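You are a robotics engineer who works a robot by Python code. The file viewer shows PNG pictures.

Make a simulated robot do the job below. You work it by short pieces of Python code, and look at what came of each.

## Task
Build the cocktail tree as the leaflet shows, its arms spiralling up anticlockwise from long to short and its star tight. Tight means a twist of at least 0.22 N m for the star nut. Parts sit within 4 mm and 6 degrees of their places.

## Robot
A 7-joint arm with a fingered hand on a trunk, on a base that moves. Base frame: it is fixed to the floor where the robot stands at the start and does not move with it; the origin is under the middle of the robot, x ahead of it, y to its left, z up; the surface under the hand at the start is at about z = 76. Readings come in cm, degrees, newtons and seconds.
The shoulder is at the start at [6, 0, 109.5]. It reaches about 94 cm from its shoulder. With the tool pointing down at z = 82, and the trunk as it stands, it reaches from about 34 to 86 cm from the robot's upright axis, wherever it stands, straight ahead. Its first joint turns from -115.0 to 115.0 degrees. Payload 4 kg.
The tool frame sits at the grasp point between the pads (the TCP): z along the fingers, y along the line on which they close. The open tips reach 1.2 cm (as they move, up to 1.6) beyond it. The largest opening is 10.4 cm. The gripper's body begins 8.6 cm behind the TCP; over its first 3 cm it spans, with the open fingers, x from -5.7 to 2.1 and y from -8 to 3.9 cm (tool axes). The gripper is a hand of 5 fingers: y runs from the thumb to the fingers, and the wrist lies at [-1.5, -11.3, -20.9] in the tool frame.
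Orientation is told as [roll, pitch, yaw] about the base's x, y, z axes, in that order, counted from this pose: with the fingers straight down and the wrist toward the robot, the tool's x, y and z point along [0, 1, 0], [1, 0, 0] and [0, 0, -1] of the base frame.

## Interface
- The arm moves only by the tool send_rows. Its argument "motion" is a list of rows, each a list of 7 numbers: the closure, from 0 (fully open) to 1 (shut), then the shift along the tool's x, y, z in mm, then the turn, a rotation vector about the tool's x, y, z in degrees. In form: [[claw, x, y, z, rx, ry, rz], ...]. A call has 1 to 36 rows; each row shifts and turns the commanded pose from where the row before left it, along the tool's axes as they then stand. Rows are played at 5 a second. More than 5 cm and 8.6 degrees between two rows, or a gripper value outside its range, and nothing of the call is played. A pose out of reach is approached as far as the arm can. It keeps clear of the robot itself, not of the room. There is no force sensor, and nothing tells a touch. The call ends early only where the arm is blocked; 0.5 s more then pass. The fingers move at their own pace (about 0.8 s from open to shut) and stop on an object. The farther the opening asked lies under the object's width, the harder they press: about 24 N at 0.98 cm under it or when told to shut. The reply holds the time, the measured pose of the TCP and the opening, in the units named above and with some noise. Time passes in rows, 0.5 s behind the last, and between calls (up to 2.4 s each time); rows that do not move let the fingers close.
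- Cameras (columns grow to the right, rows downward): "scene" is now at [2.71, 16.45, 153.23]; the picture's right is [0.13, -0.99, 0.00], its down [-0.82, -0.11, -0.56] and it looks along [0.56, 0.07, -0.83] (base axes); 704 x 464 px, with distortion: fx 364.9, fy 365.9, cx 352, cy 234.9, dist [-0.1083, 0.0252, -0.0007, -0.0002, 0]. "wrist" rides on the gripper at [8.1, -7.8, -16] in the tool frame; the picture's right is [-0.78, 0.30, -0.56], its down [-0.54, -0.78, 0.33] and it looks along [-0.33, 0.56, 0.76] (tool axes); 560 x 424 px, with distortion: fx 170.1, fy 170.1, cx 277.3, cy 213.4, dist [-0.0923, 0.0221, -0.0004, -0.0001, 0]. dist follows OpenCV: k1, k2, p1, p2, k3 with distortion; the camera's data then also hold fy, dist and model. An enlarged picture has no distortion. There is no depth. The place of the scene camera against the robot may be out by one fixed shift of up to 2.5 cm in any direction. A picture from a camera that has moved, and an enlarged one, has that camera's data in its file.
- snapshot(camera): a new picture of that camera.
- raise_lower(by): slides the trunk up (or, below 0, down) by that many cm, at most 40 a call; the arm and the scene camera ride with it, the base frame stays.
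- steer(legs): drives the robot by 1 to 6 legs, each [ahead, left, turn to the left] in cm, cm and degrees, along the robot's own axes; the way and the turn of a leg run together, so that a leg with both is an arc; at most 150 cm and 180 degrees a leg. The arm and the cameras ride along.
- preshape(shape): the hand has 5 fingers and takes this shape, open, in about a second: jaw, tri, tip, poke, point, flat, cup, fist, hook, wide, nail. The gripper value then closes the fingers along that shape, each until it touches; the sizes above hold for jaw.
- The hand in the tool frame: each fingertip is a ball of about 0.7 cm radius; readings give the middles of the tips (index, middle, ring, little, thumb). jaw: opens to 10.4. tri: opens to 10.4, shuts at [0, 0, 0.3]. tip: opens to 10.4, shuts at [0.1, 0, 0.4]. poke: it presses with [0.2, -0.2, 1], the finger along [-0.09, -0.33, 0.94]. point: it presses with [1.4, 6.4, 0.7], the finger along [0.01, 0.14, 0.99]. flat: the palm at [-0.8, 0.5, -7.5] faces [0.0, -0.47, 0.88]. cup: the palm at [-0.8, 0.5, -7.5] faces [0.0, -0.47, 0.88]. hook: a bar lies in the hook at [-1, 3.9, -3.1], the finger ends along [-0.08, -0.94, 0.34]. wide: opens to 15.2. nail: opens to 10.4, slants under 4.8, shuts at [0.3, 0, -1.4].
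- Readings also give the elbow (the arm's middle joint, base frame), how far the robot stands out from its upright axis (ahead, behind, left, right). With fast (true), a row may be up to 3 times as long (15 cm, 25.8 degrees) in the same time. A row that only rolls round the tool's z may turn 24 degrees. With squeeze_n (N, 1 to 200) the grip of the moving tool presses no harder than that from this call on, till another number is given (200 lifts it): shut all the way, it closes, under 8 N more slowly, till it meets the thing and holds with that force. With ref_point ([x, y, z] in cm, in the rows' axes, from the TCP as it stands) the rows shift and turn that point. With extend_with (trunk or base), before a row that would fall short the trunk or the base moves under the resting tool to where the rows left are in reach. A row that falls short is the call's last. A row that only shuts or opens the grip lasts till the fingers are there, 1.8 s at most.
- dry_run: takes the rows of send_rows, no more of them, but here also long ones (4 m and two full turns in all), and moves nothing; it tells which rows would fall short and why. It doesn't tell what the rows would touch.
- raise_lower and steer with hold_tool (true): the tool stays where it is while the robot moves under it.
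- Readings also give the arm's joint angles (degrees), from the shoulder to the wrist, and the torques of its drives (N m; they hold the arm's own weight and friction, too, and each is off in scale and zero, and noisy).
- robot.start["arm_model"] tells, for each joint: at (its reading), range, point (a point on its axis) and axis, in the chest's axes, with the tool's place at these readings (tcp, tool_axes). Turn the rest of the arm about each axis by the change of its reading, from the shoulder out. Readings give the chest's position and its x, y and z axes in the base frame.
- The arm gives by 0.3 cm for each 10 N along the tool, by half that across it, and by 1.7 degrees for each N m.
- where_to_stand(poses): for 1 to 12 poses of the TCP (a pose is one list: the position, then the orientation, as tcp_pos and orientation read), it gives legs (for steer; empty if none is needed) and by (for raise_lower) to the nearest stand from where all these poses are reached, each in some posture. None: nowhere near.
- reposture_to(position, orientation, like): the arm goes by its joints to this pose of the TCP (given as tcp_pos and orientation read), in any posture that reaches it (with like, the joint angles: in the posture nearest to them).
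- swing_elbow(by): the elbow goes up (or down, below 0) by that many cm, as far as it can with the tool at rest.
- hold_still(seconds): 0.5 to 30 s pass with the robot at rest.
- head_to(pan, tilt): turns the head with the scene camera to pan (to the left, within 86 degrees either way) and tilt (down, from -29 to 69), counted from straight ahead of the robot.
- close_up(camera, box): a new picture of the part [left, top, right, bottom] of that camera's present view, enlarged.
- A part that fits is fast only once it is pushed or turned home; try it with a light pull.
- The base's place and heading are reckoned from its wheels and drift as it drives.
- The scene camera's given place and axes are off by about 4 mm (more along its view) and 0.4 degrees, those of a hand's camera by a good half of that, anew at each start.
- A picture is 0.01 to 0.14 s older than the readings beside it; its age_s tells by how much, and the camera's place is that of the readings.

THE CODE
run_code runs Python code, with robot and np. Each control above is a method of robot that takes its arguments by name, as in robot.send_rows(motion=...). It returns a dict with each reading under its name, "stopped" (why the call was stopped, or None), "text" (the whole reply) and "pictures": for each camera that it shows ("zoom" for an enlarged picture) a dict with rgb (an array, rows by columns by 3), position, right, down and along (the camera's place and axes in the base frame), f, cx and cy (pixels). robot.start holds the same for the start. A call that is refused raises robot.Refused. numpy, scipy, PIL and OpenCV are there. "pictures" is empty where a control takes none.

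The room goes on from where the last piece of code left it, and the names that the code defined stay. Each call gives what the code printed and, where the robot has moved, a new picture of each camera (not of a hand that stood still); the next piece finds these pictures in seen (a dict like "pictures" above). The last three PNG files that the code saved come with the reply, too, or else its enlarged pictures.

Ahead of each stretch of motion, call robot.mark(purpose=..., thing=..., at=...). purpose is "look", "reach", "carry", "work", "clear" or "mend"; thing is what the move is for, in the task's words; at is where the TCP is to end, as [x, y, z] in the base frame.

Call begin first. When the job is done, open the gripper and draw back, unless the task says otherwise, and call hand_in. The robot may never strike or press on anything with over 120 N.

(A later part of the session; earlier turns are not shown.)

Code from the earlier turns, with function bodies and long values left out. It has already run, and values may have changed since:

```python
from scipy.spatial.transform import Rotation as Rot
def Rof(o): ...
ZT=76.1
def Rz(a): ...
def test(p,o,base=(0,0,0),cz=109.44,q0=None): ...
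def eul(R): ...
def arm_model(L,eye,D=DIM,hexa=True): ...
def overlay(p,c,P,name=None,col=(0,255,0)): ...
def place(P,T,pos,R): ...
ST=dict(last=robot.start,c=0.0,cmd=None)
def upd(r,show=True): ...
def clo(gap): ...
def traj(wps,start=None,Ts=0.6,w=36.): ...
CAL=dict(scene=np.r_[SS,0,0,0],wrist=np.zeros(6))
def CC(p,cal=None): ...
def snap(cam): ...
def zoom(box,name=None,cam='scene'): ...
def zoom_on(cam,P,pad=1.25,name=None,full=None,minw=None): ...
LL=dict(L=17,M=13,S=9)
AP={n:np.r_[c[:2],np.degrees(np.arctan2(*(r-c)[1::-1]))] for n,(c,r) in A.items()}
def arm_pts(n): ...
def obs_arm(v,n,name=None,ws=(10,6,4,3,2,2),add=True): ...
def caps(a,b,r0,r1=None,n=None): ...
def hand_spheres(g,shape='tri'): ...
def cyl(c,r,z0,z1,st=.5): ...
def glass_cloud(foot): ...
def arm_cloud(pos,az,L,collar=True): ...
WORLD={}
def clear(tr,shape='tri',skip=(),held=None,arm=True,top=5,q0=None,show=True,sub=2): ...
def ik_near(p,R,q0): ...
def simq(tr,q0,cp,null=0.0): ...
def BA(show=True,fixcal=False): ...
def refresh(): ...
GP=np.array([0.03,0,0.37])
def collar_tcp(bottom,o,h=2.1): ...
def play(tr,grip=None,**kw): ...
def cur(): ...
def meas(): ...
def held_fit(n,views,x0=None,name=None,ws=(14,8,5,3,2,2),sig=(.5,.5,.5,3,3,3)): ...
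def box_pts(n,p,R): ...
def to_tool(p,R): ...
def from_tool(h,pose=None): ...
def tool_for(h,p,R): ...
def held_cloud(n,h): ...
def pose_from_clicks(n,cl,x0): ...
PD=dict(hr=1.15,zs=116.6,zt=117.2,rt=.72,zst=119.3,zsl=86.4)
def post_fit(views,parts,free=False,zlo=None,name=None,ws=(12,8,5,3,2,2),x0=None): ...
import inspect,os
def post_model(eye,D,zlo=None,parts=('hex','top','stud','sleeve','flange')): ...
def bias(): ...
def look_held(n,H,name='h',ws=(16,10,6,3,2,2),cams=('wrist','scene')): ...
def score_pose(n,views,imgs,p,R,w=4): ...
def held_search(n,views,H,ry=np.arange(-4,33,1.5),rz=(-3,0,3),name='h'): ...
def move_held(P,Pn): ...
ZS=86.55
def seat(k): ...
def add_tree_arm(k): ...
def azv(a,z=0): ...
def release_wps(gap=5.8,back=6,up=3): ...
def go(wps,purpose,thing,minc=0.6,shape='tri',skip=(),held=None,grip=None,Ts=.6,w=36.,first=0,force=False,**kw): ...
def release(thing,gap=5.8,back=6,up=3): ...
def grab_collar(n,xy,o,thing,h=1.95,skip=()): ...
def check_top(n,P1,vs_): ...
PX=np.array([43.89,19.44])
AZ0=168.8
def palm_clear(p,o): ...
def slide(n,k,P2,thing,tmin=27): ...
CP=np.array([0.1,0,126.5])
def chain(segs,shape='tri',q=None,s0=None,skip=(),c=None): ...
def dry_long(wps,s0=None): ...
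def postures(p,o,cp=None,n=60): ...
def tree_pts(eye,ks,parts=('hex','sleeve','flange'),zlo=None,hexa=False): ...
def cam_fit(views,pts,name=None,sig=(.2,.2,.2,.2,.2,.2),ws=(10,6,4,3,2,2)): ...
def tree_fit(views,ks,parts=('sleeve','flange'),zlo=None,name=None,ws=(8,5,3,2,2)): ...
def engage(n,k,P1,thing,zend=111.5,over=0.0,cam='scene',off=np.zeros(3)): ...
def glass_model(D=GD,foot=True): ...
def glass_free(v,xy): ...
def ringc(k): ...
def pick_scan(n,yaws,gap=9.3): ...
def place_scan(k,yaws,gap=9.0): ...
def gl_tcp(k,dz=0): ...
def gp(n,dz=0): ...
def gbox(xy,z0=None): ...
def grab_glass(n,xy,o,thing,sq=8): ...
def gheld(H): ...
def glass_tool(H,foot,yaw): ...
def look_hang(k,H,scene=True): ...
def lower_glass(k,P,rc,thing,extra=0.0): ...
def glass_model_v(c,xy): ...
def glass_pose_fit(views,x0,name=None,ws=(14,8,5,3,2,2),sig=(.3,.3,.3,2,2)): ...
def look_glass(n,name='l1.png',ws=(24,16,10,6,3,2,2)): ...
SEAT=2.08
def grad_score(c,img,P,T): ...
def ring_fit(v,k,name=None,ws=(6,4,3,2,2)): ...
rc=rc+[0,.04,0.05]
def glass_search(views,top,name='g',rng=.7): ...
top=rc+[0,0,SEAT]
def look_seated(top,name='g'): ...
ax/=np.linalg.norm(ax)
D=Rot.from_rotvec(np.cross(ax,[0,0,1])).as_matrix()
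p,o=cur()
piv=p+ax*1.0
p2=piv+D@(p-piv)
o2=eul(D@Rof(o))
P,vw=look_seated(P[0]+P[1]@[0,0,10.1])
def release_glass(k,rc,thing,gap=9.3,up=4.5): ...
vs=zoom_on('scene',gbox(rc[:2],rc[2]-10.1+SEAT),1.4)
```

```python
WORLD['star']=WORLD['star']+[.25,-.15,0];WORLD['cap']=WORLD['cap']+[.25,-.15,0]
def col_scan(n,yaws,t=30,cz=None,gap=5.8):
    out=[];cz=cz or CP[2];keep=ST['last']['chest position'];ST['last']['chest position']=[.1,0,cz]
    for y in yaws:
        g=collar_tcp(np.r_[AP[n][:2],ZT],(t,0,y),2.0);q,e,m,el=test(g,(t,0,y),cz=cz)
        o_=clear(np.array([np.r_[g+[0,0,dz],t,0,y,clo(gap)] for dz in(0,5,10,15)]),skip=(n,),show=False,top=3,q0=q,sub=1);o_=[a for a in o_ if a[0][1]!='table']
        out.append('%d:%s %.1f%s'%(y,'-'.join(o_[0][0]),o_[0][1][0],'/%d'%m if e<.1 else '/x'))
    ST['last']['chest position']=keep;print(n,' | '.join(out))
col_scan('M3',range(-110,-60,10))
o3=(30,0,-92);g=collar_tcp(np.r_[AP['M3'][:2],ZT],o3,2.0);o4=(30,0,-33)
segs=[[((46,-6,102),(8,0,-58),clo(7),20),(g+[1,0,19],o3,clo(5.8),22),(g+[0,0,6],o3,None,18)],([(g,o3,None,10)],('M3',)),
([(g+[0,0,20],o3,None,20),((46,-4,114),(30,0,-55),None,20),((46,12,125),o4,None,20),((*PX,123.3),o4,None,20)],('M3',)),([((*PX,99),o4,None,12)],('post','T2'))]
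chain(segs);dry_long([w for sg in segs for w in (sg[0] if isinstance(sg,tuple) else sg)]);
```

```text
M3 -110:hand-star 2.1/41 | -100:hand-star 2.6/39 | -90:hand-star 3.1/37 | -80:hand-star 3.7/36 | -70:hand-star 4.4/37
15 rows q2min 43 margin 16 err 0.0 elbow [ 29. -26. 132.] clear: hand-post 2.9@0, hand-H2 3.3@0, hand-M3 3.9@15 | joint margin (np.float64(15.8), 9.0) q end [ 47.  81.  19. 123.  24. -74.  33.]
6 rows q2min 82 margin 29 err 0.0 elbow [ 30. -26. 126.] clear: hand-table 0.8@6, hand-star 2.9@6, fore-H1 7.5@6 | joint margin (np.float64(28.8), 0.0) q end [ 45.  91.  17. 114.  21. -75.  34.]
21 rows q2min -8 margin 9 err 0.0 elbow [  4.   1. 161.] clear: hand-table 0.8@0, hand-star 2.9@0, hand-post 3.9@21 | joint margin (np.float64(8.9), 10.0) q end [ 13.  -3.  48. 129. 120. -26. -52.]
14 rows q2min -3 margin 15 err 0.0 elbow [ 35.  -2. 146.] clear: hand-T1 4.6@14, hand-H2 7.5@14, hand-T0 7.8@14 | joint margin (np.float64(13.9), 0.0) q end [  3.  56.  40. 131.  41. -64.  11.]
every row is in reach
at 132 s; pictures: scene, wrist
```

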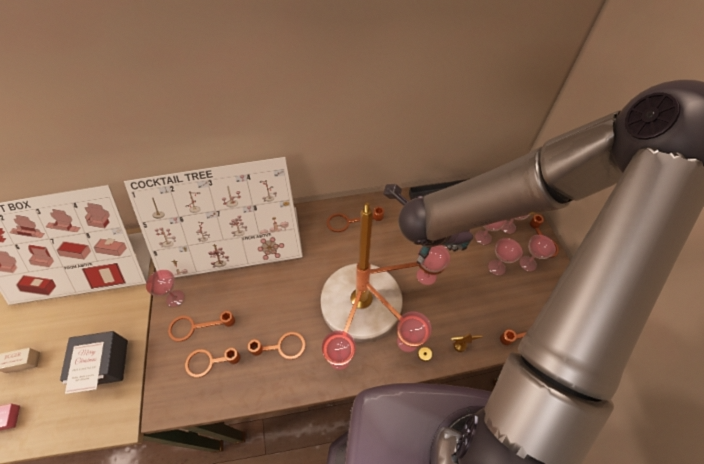

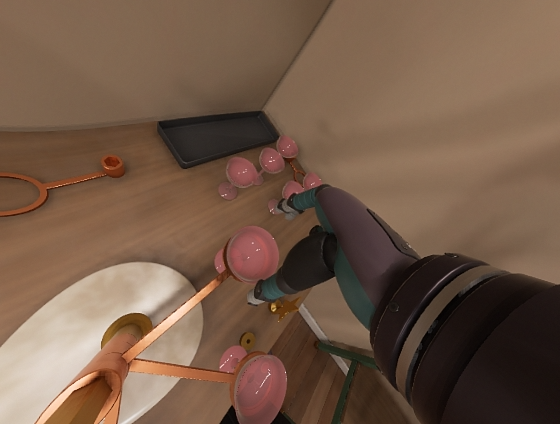

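```python
qg=np.array([45,91,17,114,21,-75,34.]);CP0=CP.copy();keep=ST['last']['chest position']
for dz in(8,14):
    CP=CP0+[0,0,dz];ST['last']['chest position']=list(CP);print('trunk +',dz)
    chain([([(g+[0,0,20],o3,None,20),((46,-4,114),(30,0,-55),None,20),((46,12,125),o4,None,20),((*PX,123.3),o4,None,20)],('M3',)),([((*PX,111),o4,None,12)],('post',)),([((*PX,99),o4,None,12)],('post','T2'))],q=qg,s0=(g+[0,0,dz],np.array(o3)),c=clo(2.2))
CP=CP0;ST['last']['chest position']=keep
add_tree_arm(3)
for cz in(126.5,118): col_scan('M1',[-50,-30,-10,10,30,50,70,80,90,100],cz=cz)
add_tree_arm(4)
for cz in(126.5,118,110): col_scan('M2',[0,10,20,30,40,50,60],cz=cz)
WORLD.pop('T3');WORLD.pop('T4');
```

```text
trunk + 8
19 rows q2min 11 margin 11 err 0.0 elbow [ 16.  -2. 168.] clear: hand-post 2.8@19, hand-star 6.9@0, hand-table 8.8@0 | joint margin (np.float64(11.4), 10.5) q end [ 11.  16.  51. 133.  79. -36. -14.]
9 rows q2min 17 margin 17 err 0.0 elbow [ 31.  -2. 158.] clear: hand-T2 12.7@9, hand-T1 16.1@9, hand-H2 16.7@9 | joint margin (np.float64(17.5), 4.5) q end [  4.  47.  43. 133.  48. -58.   8.]
8 rows q2min 47 margin 19 err 0.0 elbow [ 39.   1. 146.] clear: hand-T1 4.2@8, hand-H2 7.5@8, hand-T0 7.6@8 | joint margin (np.float64(18.7), 0.0) q end [ -3.  70.  31. 125.  31. -68.  18.]
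trunk + 14
18 rows q2min 28 margin 12 err 0.0 elbow [ 24.  -3. 170.] clear: hand-post 2.8@18, hand-star 11.2@0, hand-H2 14.7@6.5 | joint margin (np.float64(12.5), 12.0) q end [  6.  31.  46. 135.  61. -47.   0.]
9 rows q2min 32 margin 17 err 0.0 elbow [ 36.  -0. 158.] clear: hand-T2 12.7@9, hand-T1 16.1@9, hand-H2 16.7@9 | joint margin (np.float64(17.5), 1.5) q end [  0.  59.  36. 130.  39. -64.  14.]
8 rows q2min 60 margin 22 err 0.0 elbow [ 40.   2. 146.] clear: hand-T1 4.2@8, hand-H2 7.5@8, hand-T0 7.6@8 | joint margin (np.float64(22.1), 0.0) q end [ -5.  80.  26. 118.  26. -70.  21.]
M1 -50:hand-S2 1.6/6 | -30:hand-S2 2.9/46 | -10:hand-S1 3.2/46 | 10:hand-S1 3.0/53 | 30:hand-S1 3.8/66 | 50:fore-post -0.0/59 | 70:fore-post -2.6/49 | 80:fore-post -2.8/47 | 90:fore-post -2.3/37 | 100:fore-post -1.1/22
M1 -50:hand-S2 1.6/3 | -30:hand-S2 2.9/2 | -10:hand-S1 3.2/45 | 10:hand-S1 3.0/51 | 30:hand-S1 3.8/63 | 50:fore-post 0.0/69 | 70:fore-post -2.8/63 | 80:fore-post -3.2/60 | 90:fore-post -3.3/51 | 100:fore-post -2.5/41
M2 0:fore-H2 1.1/42 | 10:fore-H2 1.9/33 | 20:fore-H2 2.3/19 | 30:fore-H2 1.4/x | 40:fore-T3 -3.1/x | 50:fore-T3 -5.1/x | 60:fore-T3 -5.6/x
M2 0:fore-H2 1.4/56 | 10:fore-H2 2.3/49 | 20:fore-H2 2.9/39 | 30:fore-H2 2.9/25 | 40:fore-H2 -1.2/x | 50:fore-H2 -3.1/x | 60:fore-T2 -4.0/x
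M2 0:fore-H2 1.1/63 | 10:fore-H2 2.1/57 | 20:fore-H2 2.8/49 | 30:fore-H2 2.9/38 | 40:fore-H2 1.7/21 | 50:fore-H2 -3.4/x | 60:fore-T3 -4.1/x
at 132 s; pictures: none, as the robot has not moved
```

```python
r=go([((46,-6,102),(8,0,-58),clo(7),20),(g+[1,0,19],o3,clo(5.8),22),(g+[-.15,.15,6],o3,None,18)],'reach','first medium arm',squeeze_n=200)
v=zoom_on('wrist',arm_pts('M3'));xw,gd=obs_arm(v,'M3','l1.png',ws=(16,10,6,3,2,2));print(xw,gd,AP['M3'])
SV=[zoom_on('wrist',WORLD['star'],1.3,name='l2.png')]
```

```text
clear: hand-post 2.9@0, hand-H2 3.3@0, hand-M3 3.9@15, fore-post 4.4@0, hand-star 4.7@15 | joint margin (np.float64(15.8), 9.0) q end [ 47.  81.  19. 123.  24. -75.  33.]
t 136.6 tcp [38.03, -19.41, 84.29] [30.0, 0.4, -92.3] gap 5.9 stop None 
 q [50.5, 82.5, 22.0, 123.5, 23.3, -76.5, 29.3] elbow [28.34, -26.76, 130.8] chest [0.2, -0.03, 126.42] 
 tips [[0.86, 3.64, 0.39], [-0.85, 3.59, 0.49], [-2.49, -0.76, -5.55], [-3.67, -0.81, -6.17], [0.01, -3.66, 0.29]] tq [0.62, -23.41, 1.35, 1.29, -0.13, -0.83, 0.06]
 off aim [-0.04  0.24 -0.1 ] [ 0.   0.4 -0.3]
[ 38.29 -19.51 -70.37  76.07] 0.79 [ 38.43 -19.81 -70.4 ]
at 137 s; pictures: scene, wrist, l1.png, l2.png
```

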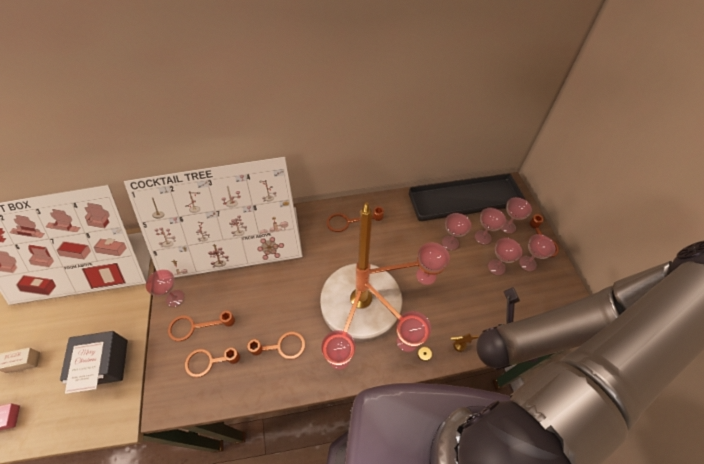

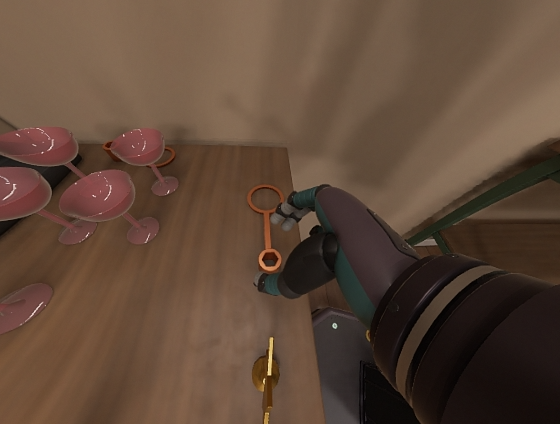

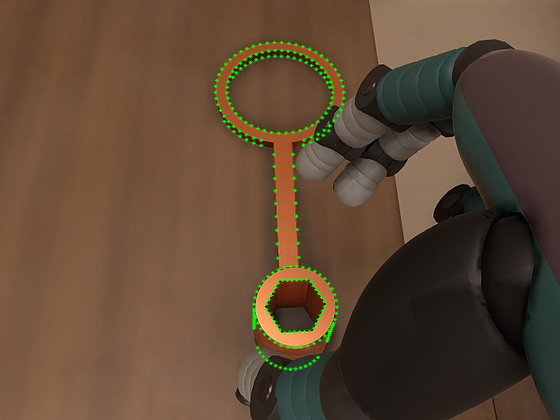

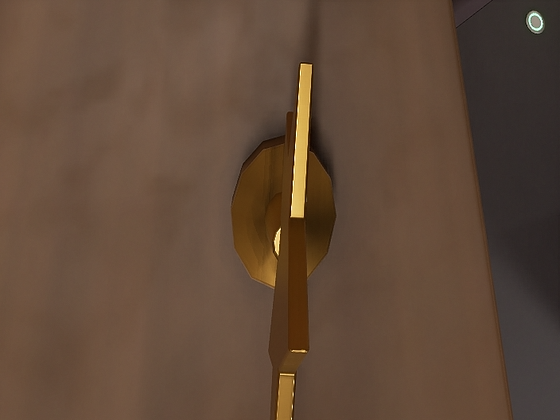

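```python
def trunk(by,purpose,thing):
    global CP
    p,o=meas();robot.mark(purpose=purpose,thing=thing,at=[float(p[0]),float(p[1]),float(p[2]+by)])
    z0=CP[2];r=upd(robot.raise_lower(by=by));CP=CP+[0,0,by];ST['cmd'][2]+=by;print('bias',bias());return r
H=grab_collar('M3',xw[:2],o3,'first medium arm',h=2.0)
trunk(11,'carry','first medium arm')
tp,to=tool_for(H,np.r_[PX+[-.15,.1],120.9],seat(3)[1]);print(tp,to)
p,o=cur()
r=go([(p+[1,0,10],o,None,22),((46,-4,115),(30,0,-55),None,22),((45.5,12,125),to,None,22),(tp,to,None,12)],'carry','first medium arm',held=held_cloud('M3',H))
vs_=[zoom_on(c,box_pts('M3',*from_tool(H)),1.25) for c in('wrist','scene')]
P1=held_search('M3',vs_[:1],H,ry=np.arange(-9,10,3))
```

```text
clear: hand-table 0.9@6, hand-star 2.8@6, fore-H1 7.4@6, hand-H1 7.5@6, fore-star 8.2@6 | joint margin (np.float64(28.5), 0.0) q end [ 46.  91.  17. 115.  21. -76.  33.]
t 140.3 tcp [38.07, -19.58, 78.41] [30.0, 0.2, -92.1] gap 2.02 stop None 
 q [48.7, 91.7, 19.0, 114.6, 20.1, -76.3, 31.2] elbow [29.08, -26.26, 125.46] chest [0.21, -0.02, 126.42] 
 tips [[1.01, 1.58, 0.4], [-0.9, 1.91, 0.42], [-2.55, -0.66, -6.24], [-3.57, -0.86, -6.65], [-0.07, -2.09, 0.3]] tq [1.01, -23.17, 1.04, 1.49, -0.12, -0.87, 0.14]
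 off aim [-0.04  0.09 -0.06] [ 0.   0.2 -0.1]
held M3 [ 38.26 -19.43  76.08] roll,pitch,az [ -0.01   0.15 -70.76] [(228, 259)]
in hand [-1.01 -0.15  2.11] [ 0.5  -0.   -0.87]
t 142.2 tcp [38.16, -19.54, 89.26] [30.0, 0.4, -92.2] gap 2.0 stop None 
 q [49.4, 91.8, 19.4, 114.7, 19.7, -76.3, 30.6] elbow [28.85, -26.53, 136.47] chest [0.13, -0.08, 137.48] 
 tips [[0.72, 1.78, 0.49], [-1.03, 1.76, 0.38], [-2.54, -0.45, -6.6], [-3.67, -0.61, -6.96], [0.12, -2.13, 0.28]] tq [1.17, -24.87, 1.23, 1.79, -0.36, -1.13, 0.18]
bias (array([ 0.05,  0.13, -0.21]), array([ 0. ,  0.4, -0.2]))
[ 43.77  19.3  123.23] [ 30.07   0.06 -32.54]
clear: held-post 1.9@17.5, hand-post 2.5@19, held-star 8.5@0, hand-star 9.5@0, hand-table 11.9@0 | joint margin (np.float64(11.4), 11.0) q end [ 14.  26.  55. 135.  68. -44.  -7.]
t 147.1 tcp [43.77, 19.26, 123.23] [30.0, 0.3, -32.6] gap 1.98 stop None 
 q [17.4, 27.1, 58.4, 134.9, 68.4, -45.7, -8.4] elbow [21.15, -4.84, 168.59] chest [0.23, 0.23, 137.51] 
 tips [[0.7, 1.72, 0.49], [-1.03, 1.76, 0.38], [-2.54, -0.45, -6.6], [-3.67, -0.61, -6.96], [-0.14, -1.96, 0.3]] tq [1.24, -15.49, 1.24, -4.29, -0.89, -0.61, 0.2]
 off aim [ 0.   -0.04  0.  ] [-0.07  0.24 -0.06]
held M3 [ 43.72  19.44 121.05] roll,pitch,az [  2.03   3.01 -13.06] [(238, 261)]
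at 147 s; pictures: scene, wrist, h0.png
```

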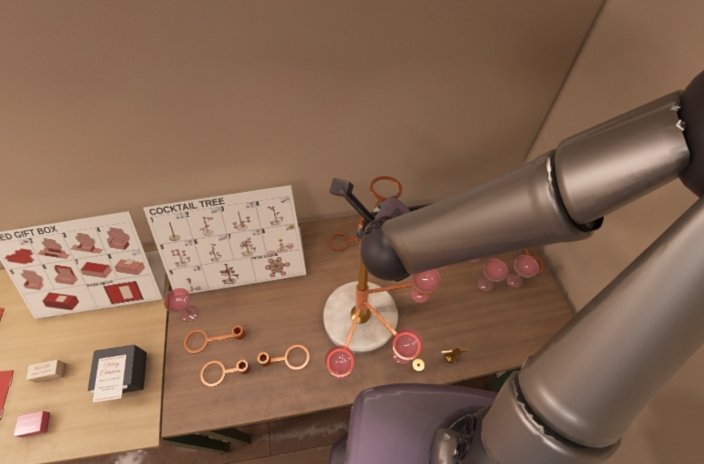

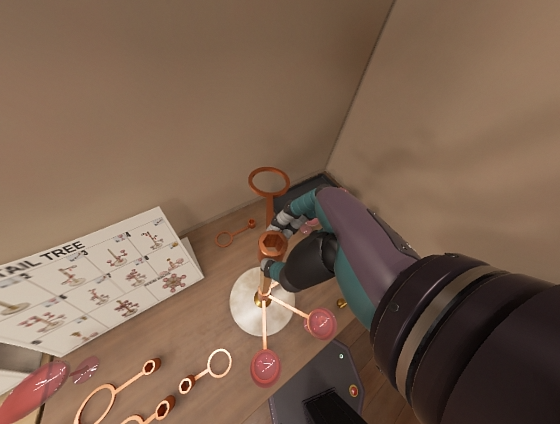

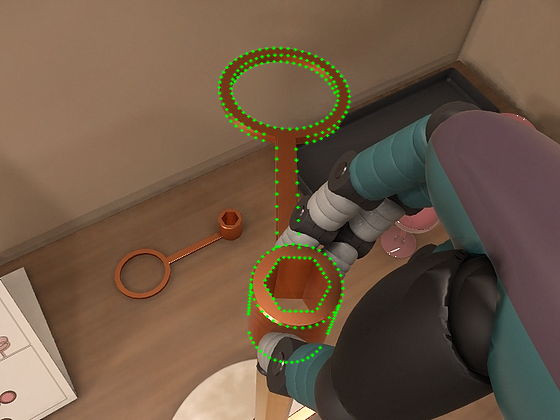

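```python
def occl_mask(c,P,extra=None,grow=.25):
    """points not hidden behind the hand's spheres"""
    t,o=meas();S=hand_spheres(ST['last']['finger_gap']+.6,'tri' if ST['last']['shape']=='tri' else 'tip');S=S[:-6];Cc=S[:,:3]@Rof(o).T+t;r=S[:,3]+grow
    if extra is not None: Cc=np.vstack([Cc,extra[:,:3]]);r=np.r_[r,extra[:,3]]
    d=P-c['position'];L=np.linalg.norm(d,axis=1);d=d/L[:,None];w=Cc-c['position'];s=d@w.T
    dist2=(w**2).sum(1)[None]-s**2
    return ~((dist2<r[None]**2)&(s<L[:,None])&(s>0)&(np.linalg.norm(w,axis=1)>r+.5)[None]).any(1)
def register(k,name='c',extra=None):
    full=snap('wrist');c=CC(full);eye=c['position'];views=[];pts=[]
    zlo=ZS+3.4*k+.6
    R=Rz(AZ0);o=np.r_[PX,0];P,T=place(*post_model(R.T@(eye-o),PD,zlo,('hex','flange')),o,R)
    sets=[(P,T)]+[place(*arm_model(LL[n[0]],Rz(AP[n][2]).T@(eye-np.r_[AP[n][:2],ZT])),np.r_[AP[n][:2],ZT],Rz(AP[n][2])) for n in AP if n in WORLD]
    for P,T in sets:
        m=occl_mask(c,P,extra)
        if m.sum()<0.3*len(m): continue
        v=zoom_on('wrist',P[m],1.3,full=full)
        if v is None: continue
        views.append(v);pts.append((P[m],T[m]) if len(views)==1 else (P[m][::2],T[m][::2]))
    x=cam_fit(views,pts,sig=(.25,.25,.25,.25,.25,.25),ws=(14,10,6,4,3,2,2))
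    overlay(views[0],CC(views[0],{'wrist':x}),pts[0][0],name+'.png');return x
def held_registered(n,k,P1,vs_):
    ex=np.array([np.r_[P1[0]+P1[1]@[0,0,z],1.9] for z in(.8,1.7,2.6)])
    x=register(k,extra=ex);keep=CAL['wrist'];vw=zoom([236,215,306,280],None,'wrist')
    P=held_fit(n,[vw,vs_[0]],P1,ws=(8,5,3,2,2),name='h');os.remove('h1.png')
    c0=CC(vw);c1=CC(vw,{'wrist':x});B0=np.array([c0[a] for a in('right','down','along')]).T;B1=np.array([c1[a] for a in('right','down','along')]).T;D=B1@B0.T
    Pr=(c1['position']+D@(P[0]-c0['position']),D@P[1]);print('registered',Pr[0],Rot.from_matrix(Pr[1]).as_euler('xyz',degrees=True),'wrist-frame offset',P[0]-Pr[0]);return Pr,P[0]-Pr[0]
Pr,OFF=held_registered('M3',3,P1,vs_)
```

```text
wrist [ 0.24 -0.15  0.17  0.24 -0.1  -0.13] [(64, 77), (110, 130), (64, 125), (88, 110), (127, 129)]
held M3 [ 43.68  19.45 121.11] roll,pitch,az [  2.09   3.09 -13.05] [(90, 261), (237, 261)]
registered [ 43.84  19.4  121.1 ] [  2.23   2.93 -12.99] wrist-frame offset [-0.16  0.05  0.01]
at 147 s; pictures: c.png, h0.png
```

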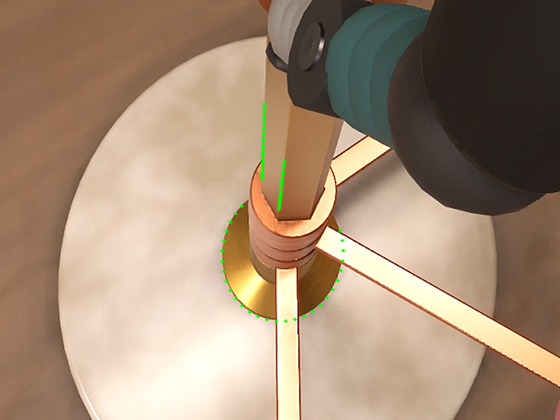

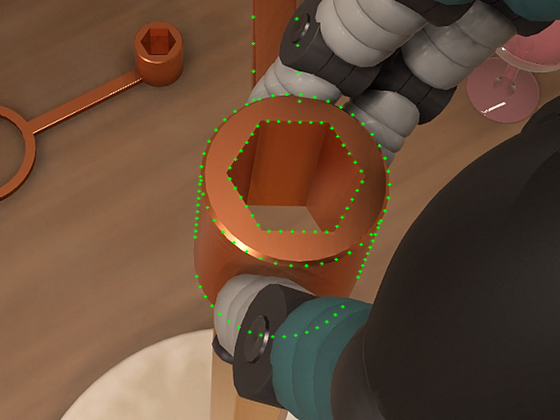

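```python
P2=engage('M3',3,Pr,'first medium arm',cam='wrist',off=OFF)
```

```text
(array([ 43.73,  19.44, 120.13]), array([ 28.95,  -3.44, -30.66])) (array([ 43.73,  19.44, 113.63]), array([ 28.95,  -3.44, -30.66]))
t 150.0 tcp [43.73, 19.43, 113.65] [29.0, -3.4, -30.8] gap 1.95 stop None 
 q [5.9, 50.7, 45.4, 134.3, 45.2, -64.7, 4.4] elbow [33.01, -2.82, 159.67] chest [0.26, 0.24, 137.52] 
 tips [[0.72, 1.73, 0.41], [-0.95, 1.72, 0.4], [-2.54, -0.45, -6.6], [-3.67, -0.61, -6.96], [-0.08, -2.04, 0.32]] tq [0.61, -20.33, 1.9, -2.41, -0.96, -1.03, 0.24]
 off aim [ 0.   -0.01  0.02] [ 0.05  0.04 -0.14]
held M3 [ 43.71  19.56 111.36] roll,pitch,az [ -0.07   0.27 -12.81] [(228, 261)]
at 150 s; pictures: scene, wrist, h0.png
```

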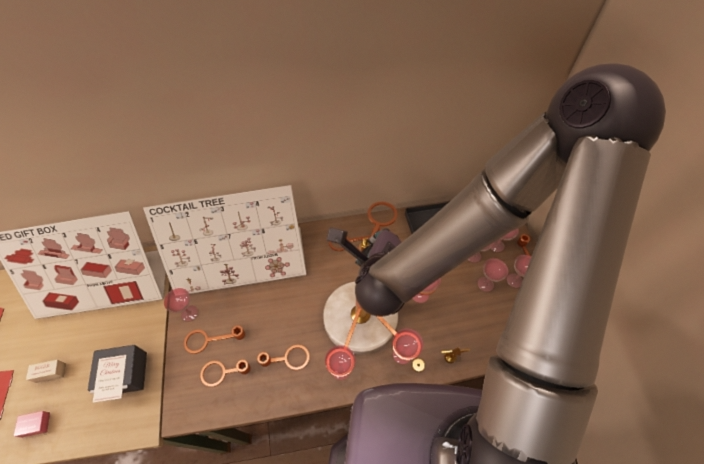

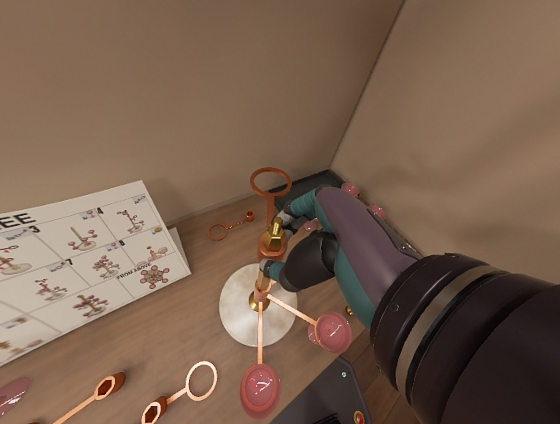

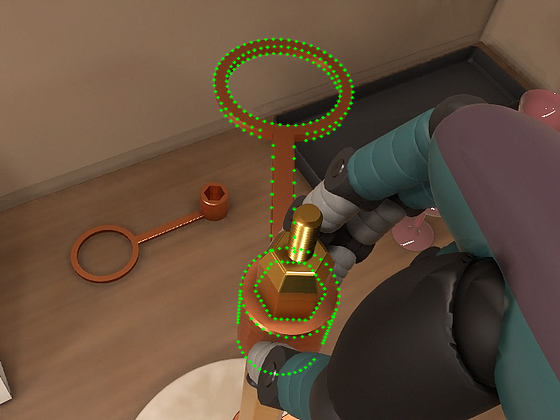

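```python
def slide(n,k,P2,thing,tmin=27,daz=None):
    p,o=cur();o2=o.copy();o2[0]=max(o[0],tmin)
    if daz is None: daz=np.clip((AZ0+60*k-np.degrees(np.arctan2(P2[1][1,0],P2[1][0,0]))+180)%360-180,-1.8,1.8)
    o2[2]+=daz;p2=p+(Rof(o)-Rof(o2))@GP
    dz=P2[0][2]-seat(k)[0][2]+0.25;print('palm',palm_clear(p2,o2).round(1),'dz',round(dz,2),'daz',round(daz,1))
    w=[]
    if dz>5: w+=[(p2-[0,0,2.5],o2,None,8),(p2-[0,0,dz-1.8],o2,None,12)]
    w+=[(p2-[0,0,dz],o2,None,4)]
    fp=dict(clear(traj(w),top=99,show=False))['fore','post'];assert fp[0]>1,fp
    r=go(w,'carry',thing,skip=('post',)+tuple('T%d'%j for j in range(k)),Ts=.4)
    zoom([225,200,325,290],'l2.png','wrist');add_tree_arm(k)
slide('M3',3,P2,'first medium arm')
```

```text
palm 1.3 dz 14.86 daz 1.6
clear: hand-H2 7.4@11, hand-H1 10.0@11, hand-H0 14.3@11, hand-marble 18.1@11, fore-H1 19.0@11 | joint margin (np.float64(17.8), 0.0) q end [ -3.  77.  28. 122.  24. -73.  16.]
t 152.4 tcp [43.58, 19.41, 99.11] [29.2, -3.4, -29.1] gap 1.95 stop None 
 q [-0.6, 78.1, 30.6, 122.2, 23.8, -74.3, 13.2] elbow [40.34, 0.25, 144.73] chest [0.24, 0.2, 137.53] 
 tips [[0.72, 1.73, 0.41], [-0.95, 1.72, 0.4], [-2.54, -0.45, -6.6], [-3.67, -0.61, -6.96], [-0.08, -2.04, 0.32]] tq [0.69, -21.53, 1.8, 0.0, -0.57, -0.46, 0.11]
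 off aim [-0.15 -0.03  0.34] [ 0.25  0.04 -0.06]
at 152 s; pictures: scene, wrist, l2.png
```

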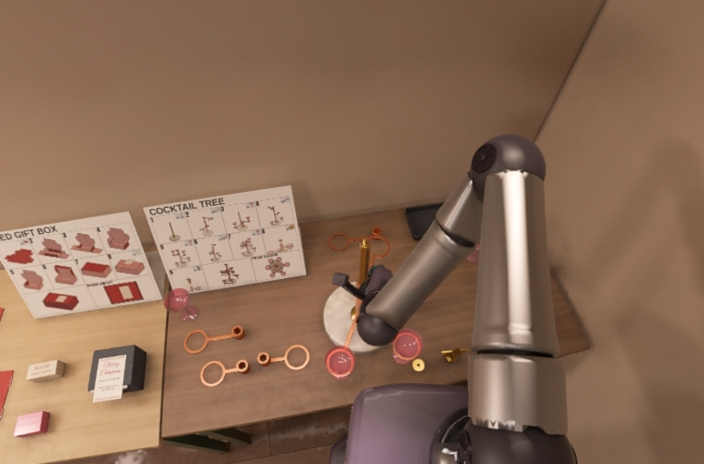

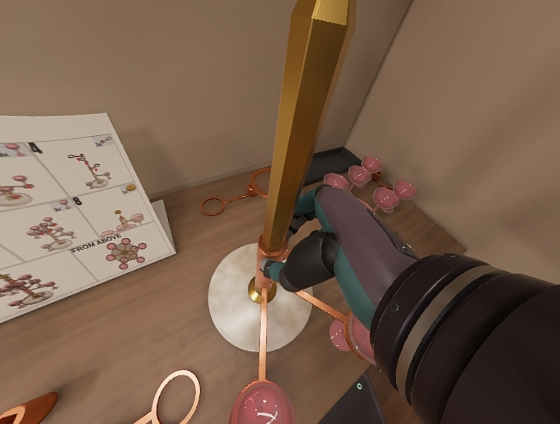

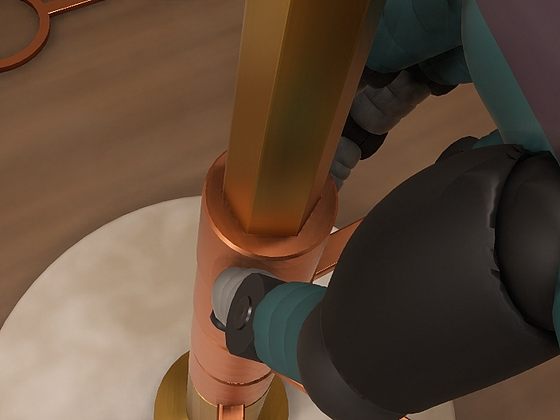

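```python
p,o=cur();s0=(p+azv(o[2]-90)*6+[0,0,3],o)
for yaw in(-32,-42):
    o3=(30,0,yaw);g=collar_tcp(np.r_[AP['M1'][:2],ZT],o3,1.9);o4=(30,0,yaw-60)
    segs=[[((34,20,104),(30,0,-32),None,20),((32,36,102),o3,None,22),(g+[0,-1,14],o3,None,22),(g+[0,0,6],o3,None,18)],([(g,o3,None,10)],('M1',)),
    ([(g+[0,0,15],o3,None,20),((36,42,115),(30,0,yaw-20),None,20),((41,27,125),o4,None,20),((*PX,123.3),o4,None,20)],('M1',)),([((*PX,102.5),o4,None,12)],('post','T3'))]
    chain(segs,s0=s0,c=clo(5.8));dry_long([s0]+[w for sg in segs for w in (sg[0] if isinstance(sg,tuple) else sg)]);
```

```text
16 rows q2min 74 margin 17 err 0.0 elbow [ 26.  26. 126.] clear: hand-post 2.5@2.5, hand-T3 3.2@2.5, hand-M1 3.8@16 | joint margin (np.float64(16.5), 3.0) q end [-55. 107.  43.  54.  58. -69.   0.]
6 rows q2min 110 margin 36 err 0.0 elbow [ 22.  26. 121.] clear: hand-table 0.7@6, hand-S2 2.9@6, hand-S1 3.2@6 | joint margin (np.float64(36.9), 6.0) q end [-58. 118.  49.  39.  52. -65.  -4.]
21 rows q2min 56 margin 4 err 0.0 elbow [ 35.   0. 157.] clear: hand-table 0.7@0, hand-S2 2.9@0, hand-S1 3.2@0 | joint margin (np.float64(17.7), 16.0) q end [-12.  42.  48. 109. 112. -88.  15.]
12 rows q2min 56 margin 11 err 0.0 elbow [ 39.   8. 145.] clear: hand-T2 4.6@12, hand-T1 7.9@12, hand-H2 11.0@12 | joint margin (np.float64(12.3), 0.0) q end [-21.  71.  35. 101.  93. -79.  34.]
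would fall short: row 2, 3, 4, 5, 6, 7, 8, 9 (row 2: the arm would meet the robot's body; short by 3.8 cm and 2.0 degrees; another posture of the arm reaches the last pose; with extend_with the robot looks for a place from which the rows are in reach)
16 rows q2min 74 margin 17 err 0.0 elbow [ 24.  27. 124.] clear: hand-post 2.5@2.5, hand-T3 3.2@2.5, hand-M1 3.8@16 | joint margin (np.float64(16.5), 3.0) q end [-59. 109.  45.  45.  66. -73.   1.]
6 rows q2min 112 margin 24 err 0.0 elbow [ 19.  27. 119.] clear: hand-table 0.7@6, hand-S2 2.0@6, hand-S1 2.4@6 | joint margin (np.float64(24.8), 6.0) q end [-65. 121.  53.  27.  59. -69.  -6.]
21 rows q2min 58 margin 0 err 0.0 elbow [ 36.   2. 156.] clear: hand-table 0.7@0, hand-S2 2.0@0, hand-S1 2.4@0 | joint margin (np.float64(14.5), 16.0) q end [-15.  43.  45. 103. 118. -92.  19.]
12 rows q2min 58 margin 7 err 0.0 elbow [ 39.   9. 144.] clear: hand-T2 4.7@12, hand-T1 7.9@12, hand-H2 11.1@12 | joint margin (np.float64(8.6), 0.0) q end [-22.  72.  35.  96. 101. -82.  35.]
would fall short: row 2, 3, 4, 5, 6, 7, 8, 9 (row 2: the arm would meet the robot's body; short by 3.8 cm and 2.0 degrees; another posture of the arm reaches the last pose; with extend_with the robot looks for a place from which the rows are in reach)
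at 152 s; pictures: scene, wrist
```

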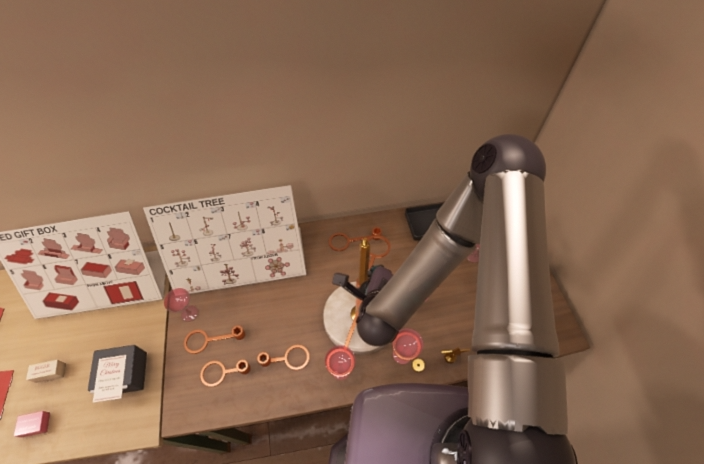

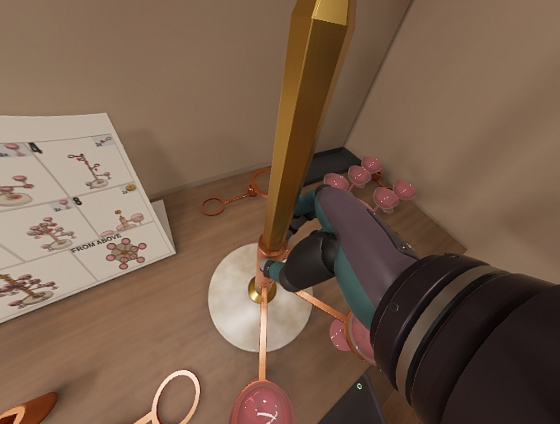

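```python
yaw=-32;o3=(30,0,yaw);g=collar_tcp(np.r_[AP['M1'][:2],ZT],o3,1.9);o4=(30,0,yaw-60)
segs=[[((36,19,104),(12,0,-45),None,16),((34,34,103),(14,0,-45),None,22),(g+[0,-2,15],o3,None,22),(g+[0,0,6],o3,None,18)],([(g,o3,None,10)],('M1',)),
([(g+[0,0,15],o3,None,20),((38,42,117),(30,0,yaw-12),None,20),((43,27,125),(30,0,yaw-45),None,20),((*PX,123.3),o4,None,20)],('M1',)),([((*PX,102.5),o4,None,12)],('post','T3'))]
chain(segs,s0=s0,c=clo(5.8));dry_long([s0]+[w for sg in segs for w in (sg[0] if isinstance(sg,tuple) else sg)]);
```

```text
17 rows q2min 71 margin 20 err 0.0 elbow [ 25.  27. 127.] clear: hand-post 2.1@5.5, hand-T3 3.4@3.5, hand-M1 3.8@17 | joint margin (np.float64(19.4), 1.5) q end [-57. 105.  37.  54.  63. -66.   2.]
6 rows q2min 107 margin 36 err 0.0 elbow [ 22.  27. 122.] clear: hand-table 0.7@6, hand-S2 2.9@6, hand-S1 3.2@6 | joint margin (np.float64(36.9), 6.0) q end [-60. 116.  43.  39.  58. -63.  -2.]
21 rows q2min 48 margin 19 err 0.0 elbow [ 32.   3. 161.] clear: hand-table 0.7@0, hand-S2 2.9@0, hand-post 3.2@19 | joint margin (np.float64(27.1), 18.0) q end [-14.  40.  46. 109. 113. -87.  15.]
12 rows q2min 48 margin 20 err 0.0 elbow [ 38.  10. 147.] clear: hand-T2 4.6@12, hand-T1 7.9@12, hand-H2 11.0@12 | joint margin (np.float64(20.3), 0.0) q end [-23.  70.  32. 101.  95. -77.  33.]
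would fall short: row 6 (row 6: the arm would meet the robot's body; short by 1.9 cm and 0.0 degrees; another posture of the arm reaches the last pose; with extend_with the robot looks for a place from which the rows are in reach)
at 152 s; pictures: scene, wrist
```

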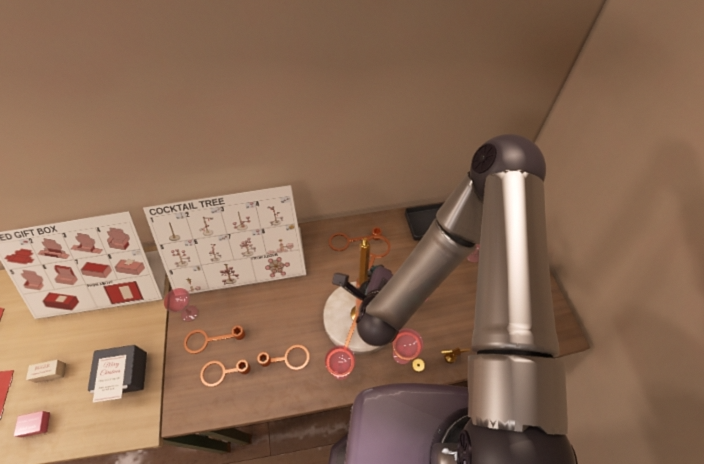

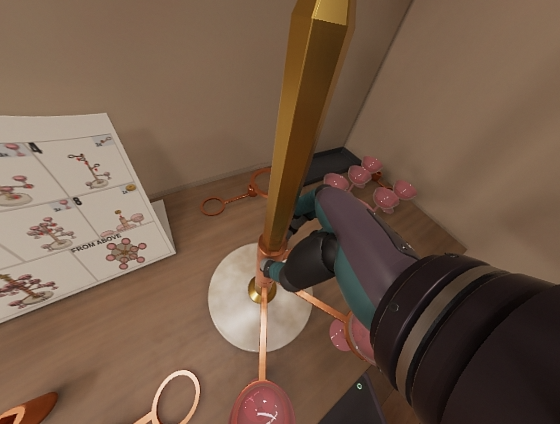

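```python
release('first medium arm')
r=go([((35.5,19,104),(12,0,-45),None,16),((33.5,34,104),(14,0,-45),None,22),(g+[0,0,17],o3,None,22)],'reach','second medium arm')
trunk(-11,'reach','second medium arm')
v=zoom_on('wrist',arm_pts('M1'));xw,gd=obs_arm(v,'M1','l1.png',ws=(16,10,6,3,2,2));print(xw,gd,AP['M1'])
```

```text
t 155.2 tcp [40.87, 14.08, 101.9] [29.0, -3.4, -29.1] gap 5.77 stop None 
 q [5.8, 73.6, 27.4, 133.0, 17.7, -77.2, 16.3] elbow [39.1, -3.54, 147.32] chest [0.08, 0.09, 137.37] 
 tips [[0.89, 3.6, 0.38], [-0.9, 3.72, 0.44], [-2.51, -0.7, -5.52], [-3.62, -0.91, -6.24], [-0.03, -3.67, 0.33]] tq [0.7, -21.07, 1.4, 1.18, -0.39, -0.83, 0.11]
 off aim [ 0.05 -0.11  0.13] [ 0.05  0.04 -0.06]
clear: hand-post 2.6@5.5, hand-T3 3.6@3, hand-T2 6.2@2, hand-H2 7.7@0, hand-T1 8.9@0 | joint margin (np.float64(19.4), 1.5) q end [-52.  89.  40.  71.  67. -72.   1.]
t 158.6 tcp [33.49, 53.9, 95.36] [30.1, 0.1, -32.0] gap 5.77 stop None 
 q [-47.6, 93.4, 48.6, 72.0, 59.0, -77.7, -0.8] elbow [29.72, 25.93, 135.5] chest [0.13, 0.37, 137.58] 
 tips [[0.89, 3.6, 0.38], [-0.9, 3.72, 0.44], [-2.51, -0.7, -5.52], [-3.62, -0.91, -6.24], [-0.03, -3.67, 0.33]] tq [1.12, -30.35, 2.99, -1.51, -0.74, -0.55, 0.13]
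 off aim [-0.    0.06  0.07] [0.1 0.1 0. ]
t 160.5 tcp [33.57, 53.78, 84.5] [30.3, 0.1, -32.0] gap 5.77 stop None 
 q [-47.3, 93.7, 49.0, 72.0, 58.3, -77.9, -0.9] elbow [29.72, 25.54, 124.49] chest [0.11, 0.36, 126.72] 
 tips [[0.89, 3.6, 0.38], [-0.9, 3.72, 0.44], [-2.51, -0.7, -5.52], [-3.62, -0.91, -6.24], [-0.03, -3.67, 0.33]] tq [0.98, -30.58, 3.26, -1.73, -0.63, -0.61, 0.05]
bias (array([ 0.08, -0.06,  0.21]), array([0.3, 0.1, 0. ]))
[ 33.41  54.14 108.66  76.1 ] 0.8 [ 33.6   54.02 108.76]
at 160 s; pictures: scene, wrist, l1.png
```

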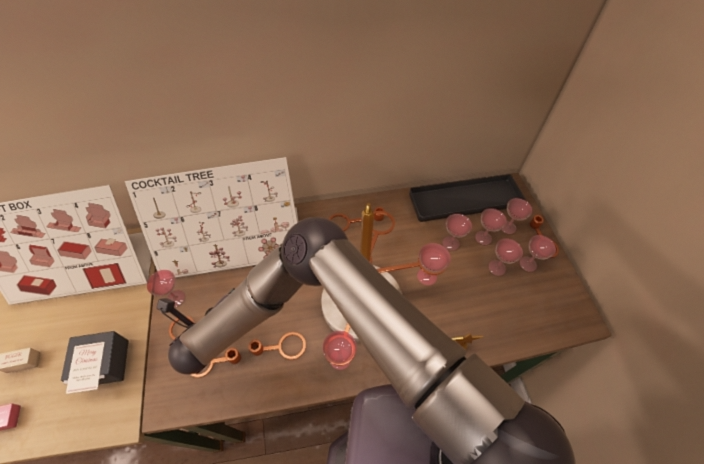

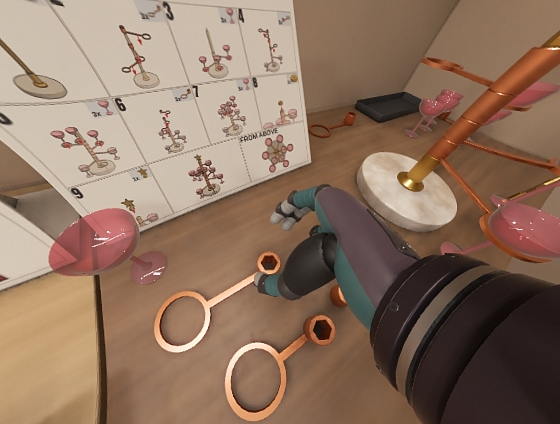

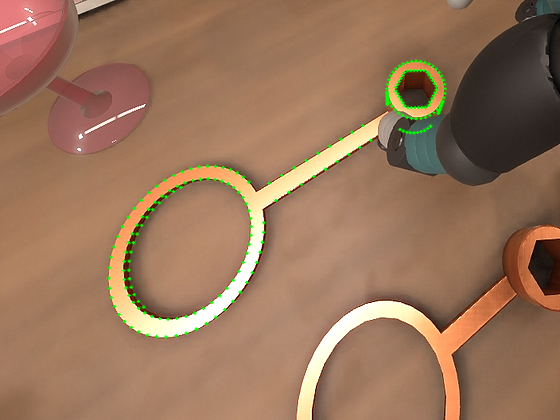

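```python
H=grab_collar('M1',xw[:2],o3,'second medium arm',h=1.9)
tp,to=tool_for(H,np.r_[PX+[-.22,.12],121.0],seat(4)[1]);print(tp,to)
p,o=cur()
r=go([(p+[0,0,3],o,None,10),(p+[0,-1,18],o,None,22),((38,42,117),(30,0,-46),None,22),((43,28,126),(30,0,-78),None,20),(tp,to,None,12)],'carry','second medium arm',held=held_cloud('M1',H))
vs_=[zoom_on('wrist',box_pts('M1',*from_tool(H)),1.3)]
P1=held_search('M1',vs_,H,ry=np.arange(-6,19,2))
Pr,OFF=held_registered('M1',4,P1,vs_)
```

```text
clear: hand-table 0.6@6, hand-S2 2.7@6, hand-S1 2.9@6, fore-post 9.6@0, fore-S1 11.9@6 | joint margin (np.float64(37.4), 0.0) q end [-52. 100.  44.  63.  59. -73.   1.]
t 164.3 tcp [33.28, 54.0, 78.35] [30.3, 0.0, -31.8] gap 2.23 stop None 
 q [-51.0, 101.4, 46.7, 62.7, 56.2, -73.9, -0.1] elbow [27.66, 26.87, 119.86] chest [0.09, 0.35, 126.75] 
 tips [[0.89, 1.71, 0.41], [-1.02, 1.97, 0.34], [-2.51, -0.68, -6.04], [-3.58, -0.78, -6.72], [-0.02, -2.11, 0.23]] tq [0.62, -29.92, 2.62, -1.59, -0.44, -0.54, 0.08]
 off aim [ 0.04 -0.01  0.2 ] [0.3 0.  0.2]
held M1 [33.3  54.14 76.02] roll,pitch,az [  0.32   0.03 107.77] [(215, 248)]
in hand [-1.06 -0.06  2.07] [ 0.51  0.   -0.86]
[ 43.53  19.51 123.33] [ 30.57  -0.19 -90.77]
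clear: hand-table 0.6@0, held-post 1.9@21, hand-post 2.6@22, hand-S2 2.7@0, hand-S1 2.9@0 | joint margin (np.float64(20.2), 17.0) q end [ -9.  26.  51. 105. 121. -91.   0.]
NOT PLAYED 22 every row is in reach
fingertips at the last pose, as now bent (base frame): [[44.6, 17.7, 123.4], [42.9, 17.6, 122.5], [38.3, 20.2, 127.3], [37.1, 20.2, 127.2], [43.7, 21.6, 123.1]]
Traceback (most recent call last):
  File "code81", line 5, in <module>
    r=go([(p+[0,0,3],o,None,10),(p+[0,-1,18],o,None,22),((38,42,117),(30,0,-46),None,22),((43,28,126),(30,0,-78),None,20),(tp,to,None,12)],'carry','second medium arm',held=held_cloud('M1',H))
  File "code37", line 5, in go
    print('NOT PLAYED',len(tr)-1,d['text']);raise RuntimeError('not played')
                                            ^^^^^^^^^^^^^^^^^^^^^^^^^^^^^^^^
RuntimeError: not played
at 164 s; pictures: scene, wrist, 366_zoom.png
```

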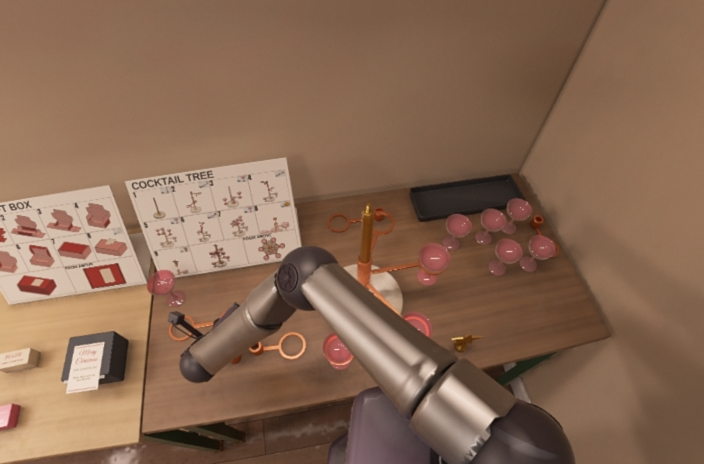

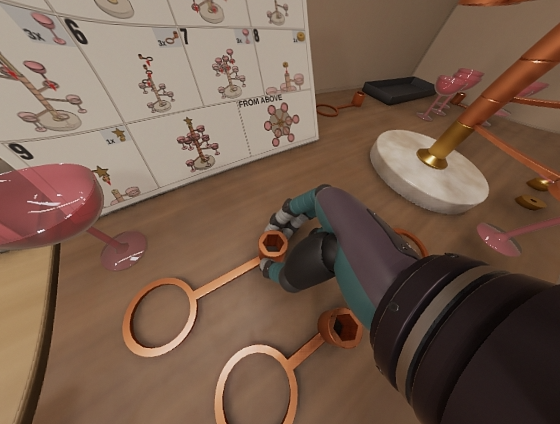

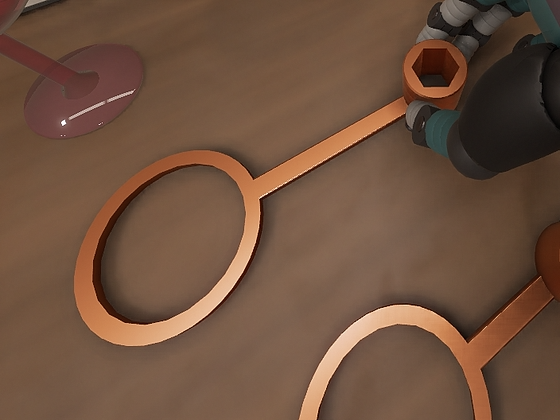

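```python
r=go([(p+[0,0,3],o,None,10),(p+[0,-1,18],o,None,22),((38,42,117),(30,0,-46),None,22),((43,28,126),(30,0,-78),None,20),(tp,to,None,12)],'carry','second medium arm',held=held_cloud('M1',H),minc=.3)
vs_=[zoom_on('wrist',box_pts('M1',*from_tool(H)),1.3)]
P1=held_search('M1',vs_,H,ry=np.arange(-6,19,2),name='w')
Pr,OFF=held_registered('M1',4,P1,vs_)
```

```text
clear: hand-table 0.6@0, held-post 1.9@21, hand-post 2.6@22, hand-S2 2.7@0, hand-S1 2.9@0 | joint margin (np.float64(20.2), 17.0) q end [ -9.  26.  51. 105. 121. -91.   0.]
t 169.3 tcp [43.58, 19.38, 123.3] [30.3, 0.0, -90.6] gap 2.08 stop None 
 q [-0.8, 31.8, 64.2, 105.2, 115.9, -98.1, 3.1] elbow [24.5, 0.29, 155.94] chest [0.07, 0.2, 126.49] 
 tips [[0.75, 1.68, 0.43], [-0.96, 1.93, 0.38], [-2.54, -0.42, -6.56], [-3.75, -0.58, -7.1], [-0.09, -2.1, 0.2]] tq [1.33, -19.41, 2.2, -5.16, -0.88, -0.7, 0.26]
 off aim [ 0.05 -0.13 -0.03] [-0.27  0.19  0.17]
held M1 [ 43.75  19.56 120.9 ] roll,pitch,az [ 0.09 -0.3  49.16] [(229, 248)]
wrist [ 0.13 -0.32  0.23  0.12 -0.04 -0.05] [(69, 77), (0, 125), (84, 110), (116, 125), (106, 129)]
held M1 [ 43.74  19.55 120.79] roll,pitch,az [ 0.88 -0.82 49.15] [(75, 248), (231, 248)]
registered [ 43.92  19.29 120.8 ] [ 0.78 -0.92 49.09] wrist-frame offset [-0.18  0.26 -0.02]
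at 169 s; pictures: scene, wrist, w0.png, c.png, h0.png
```

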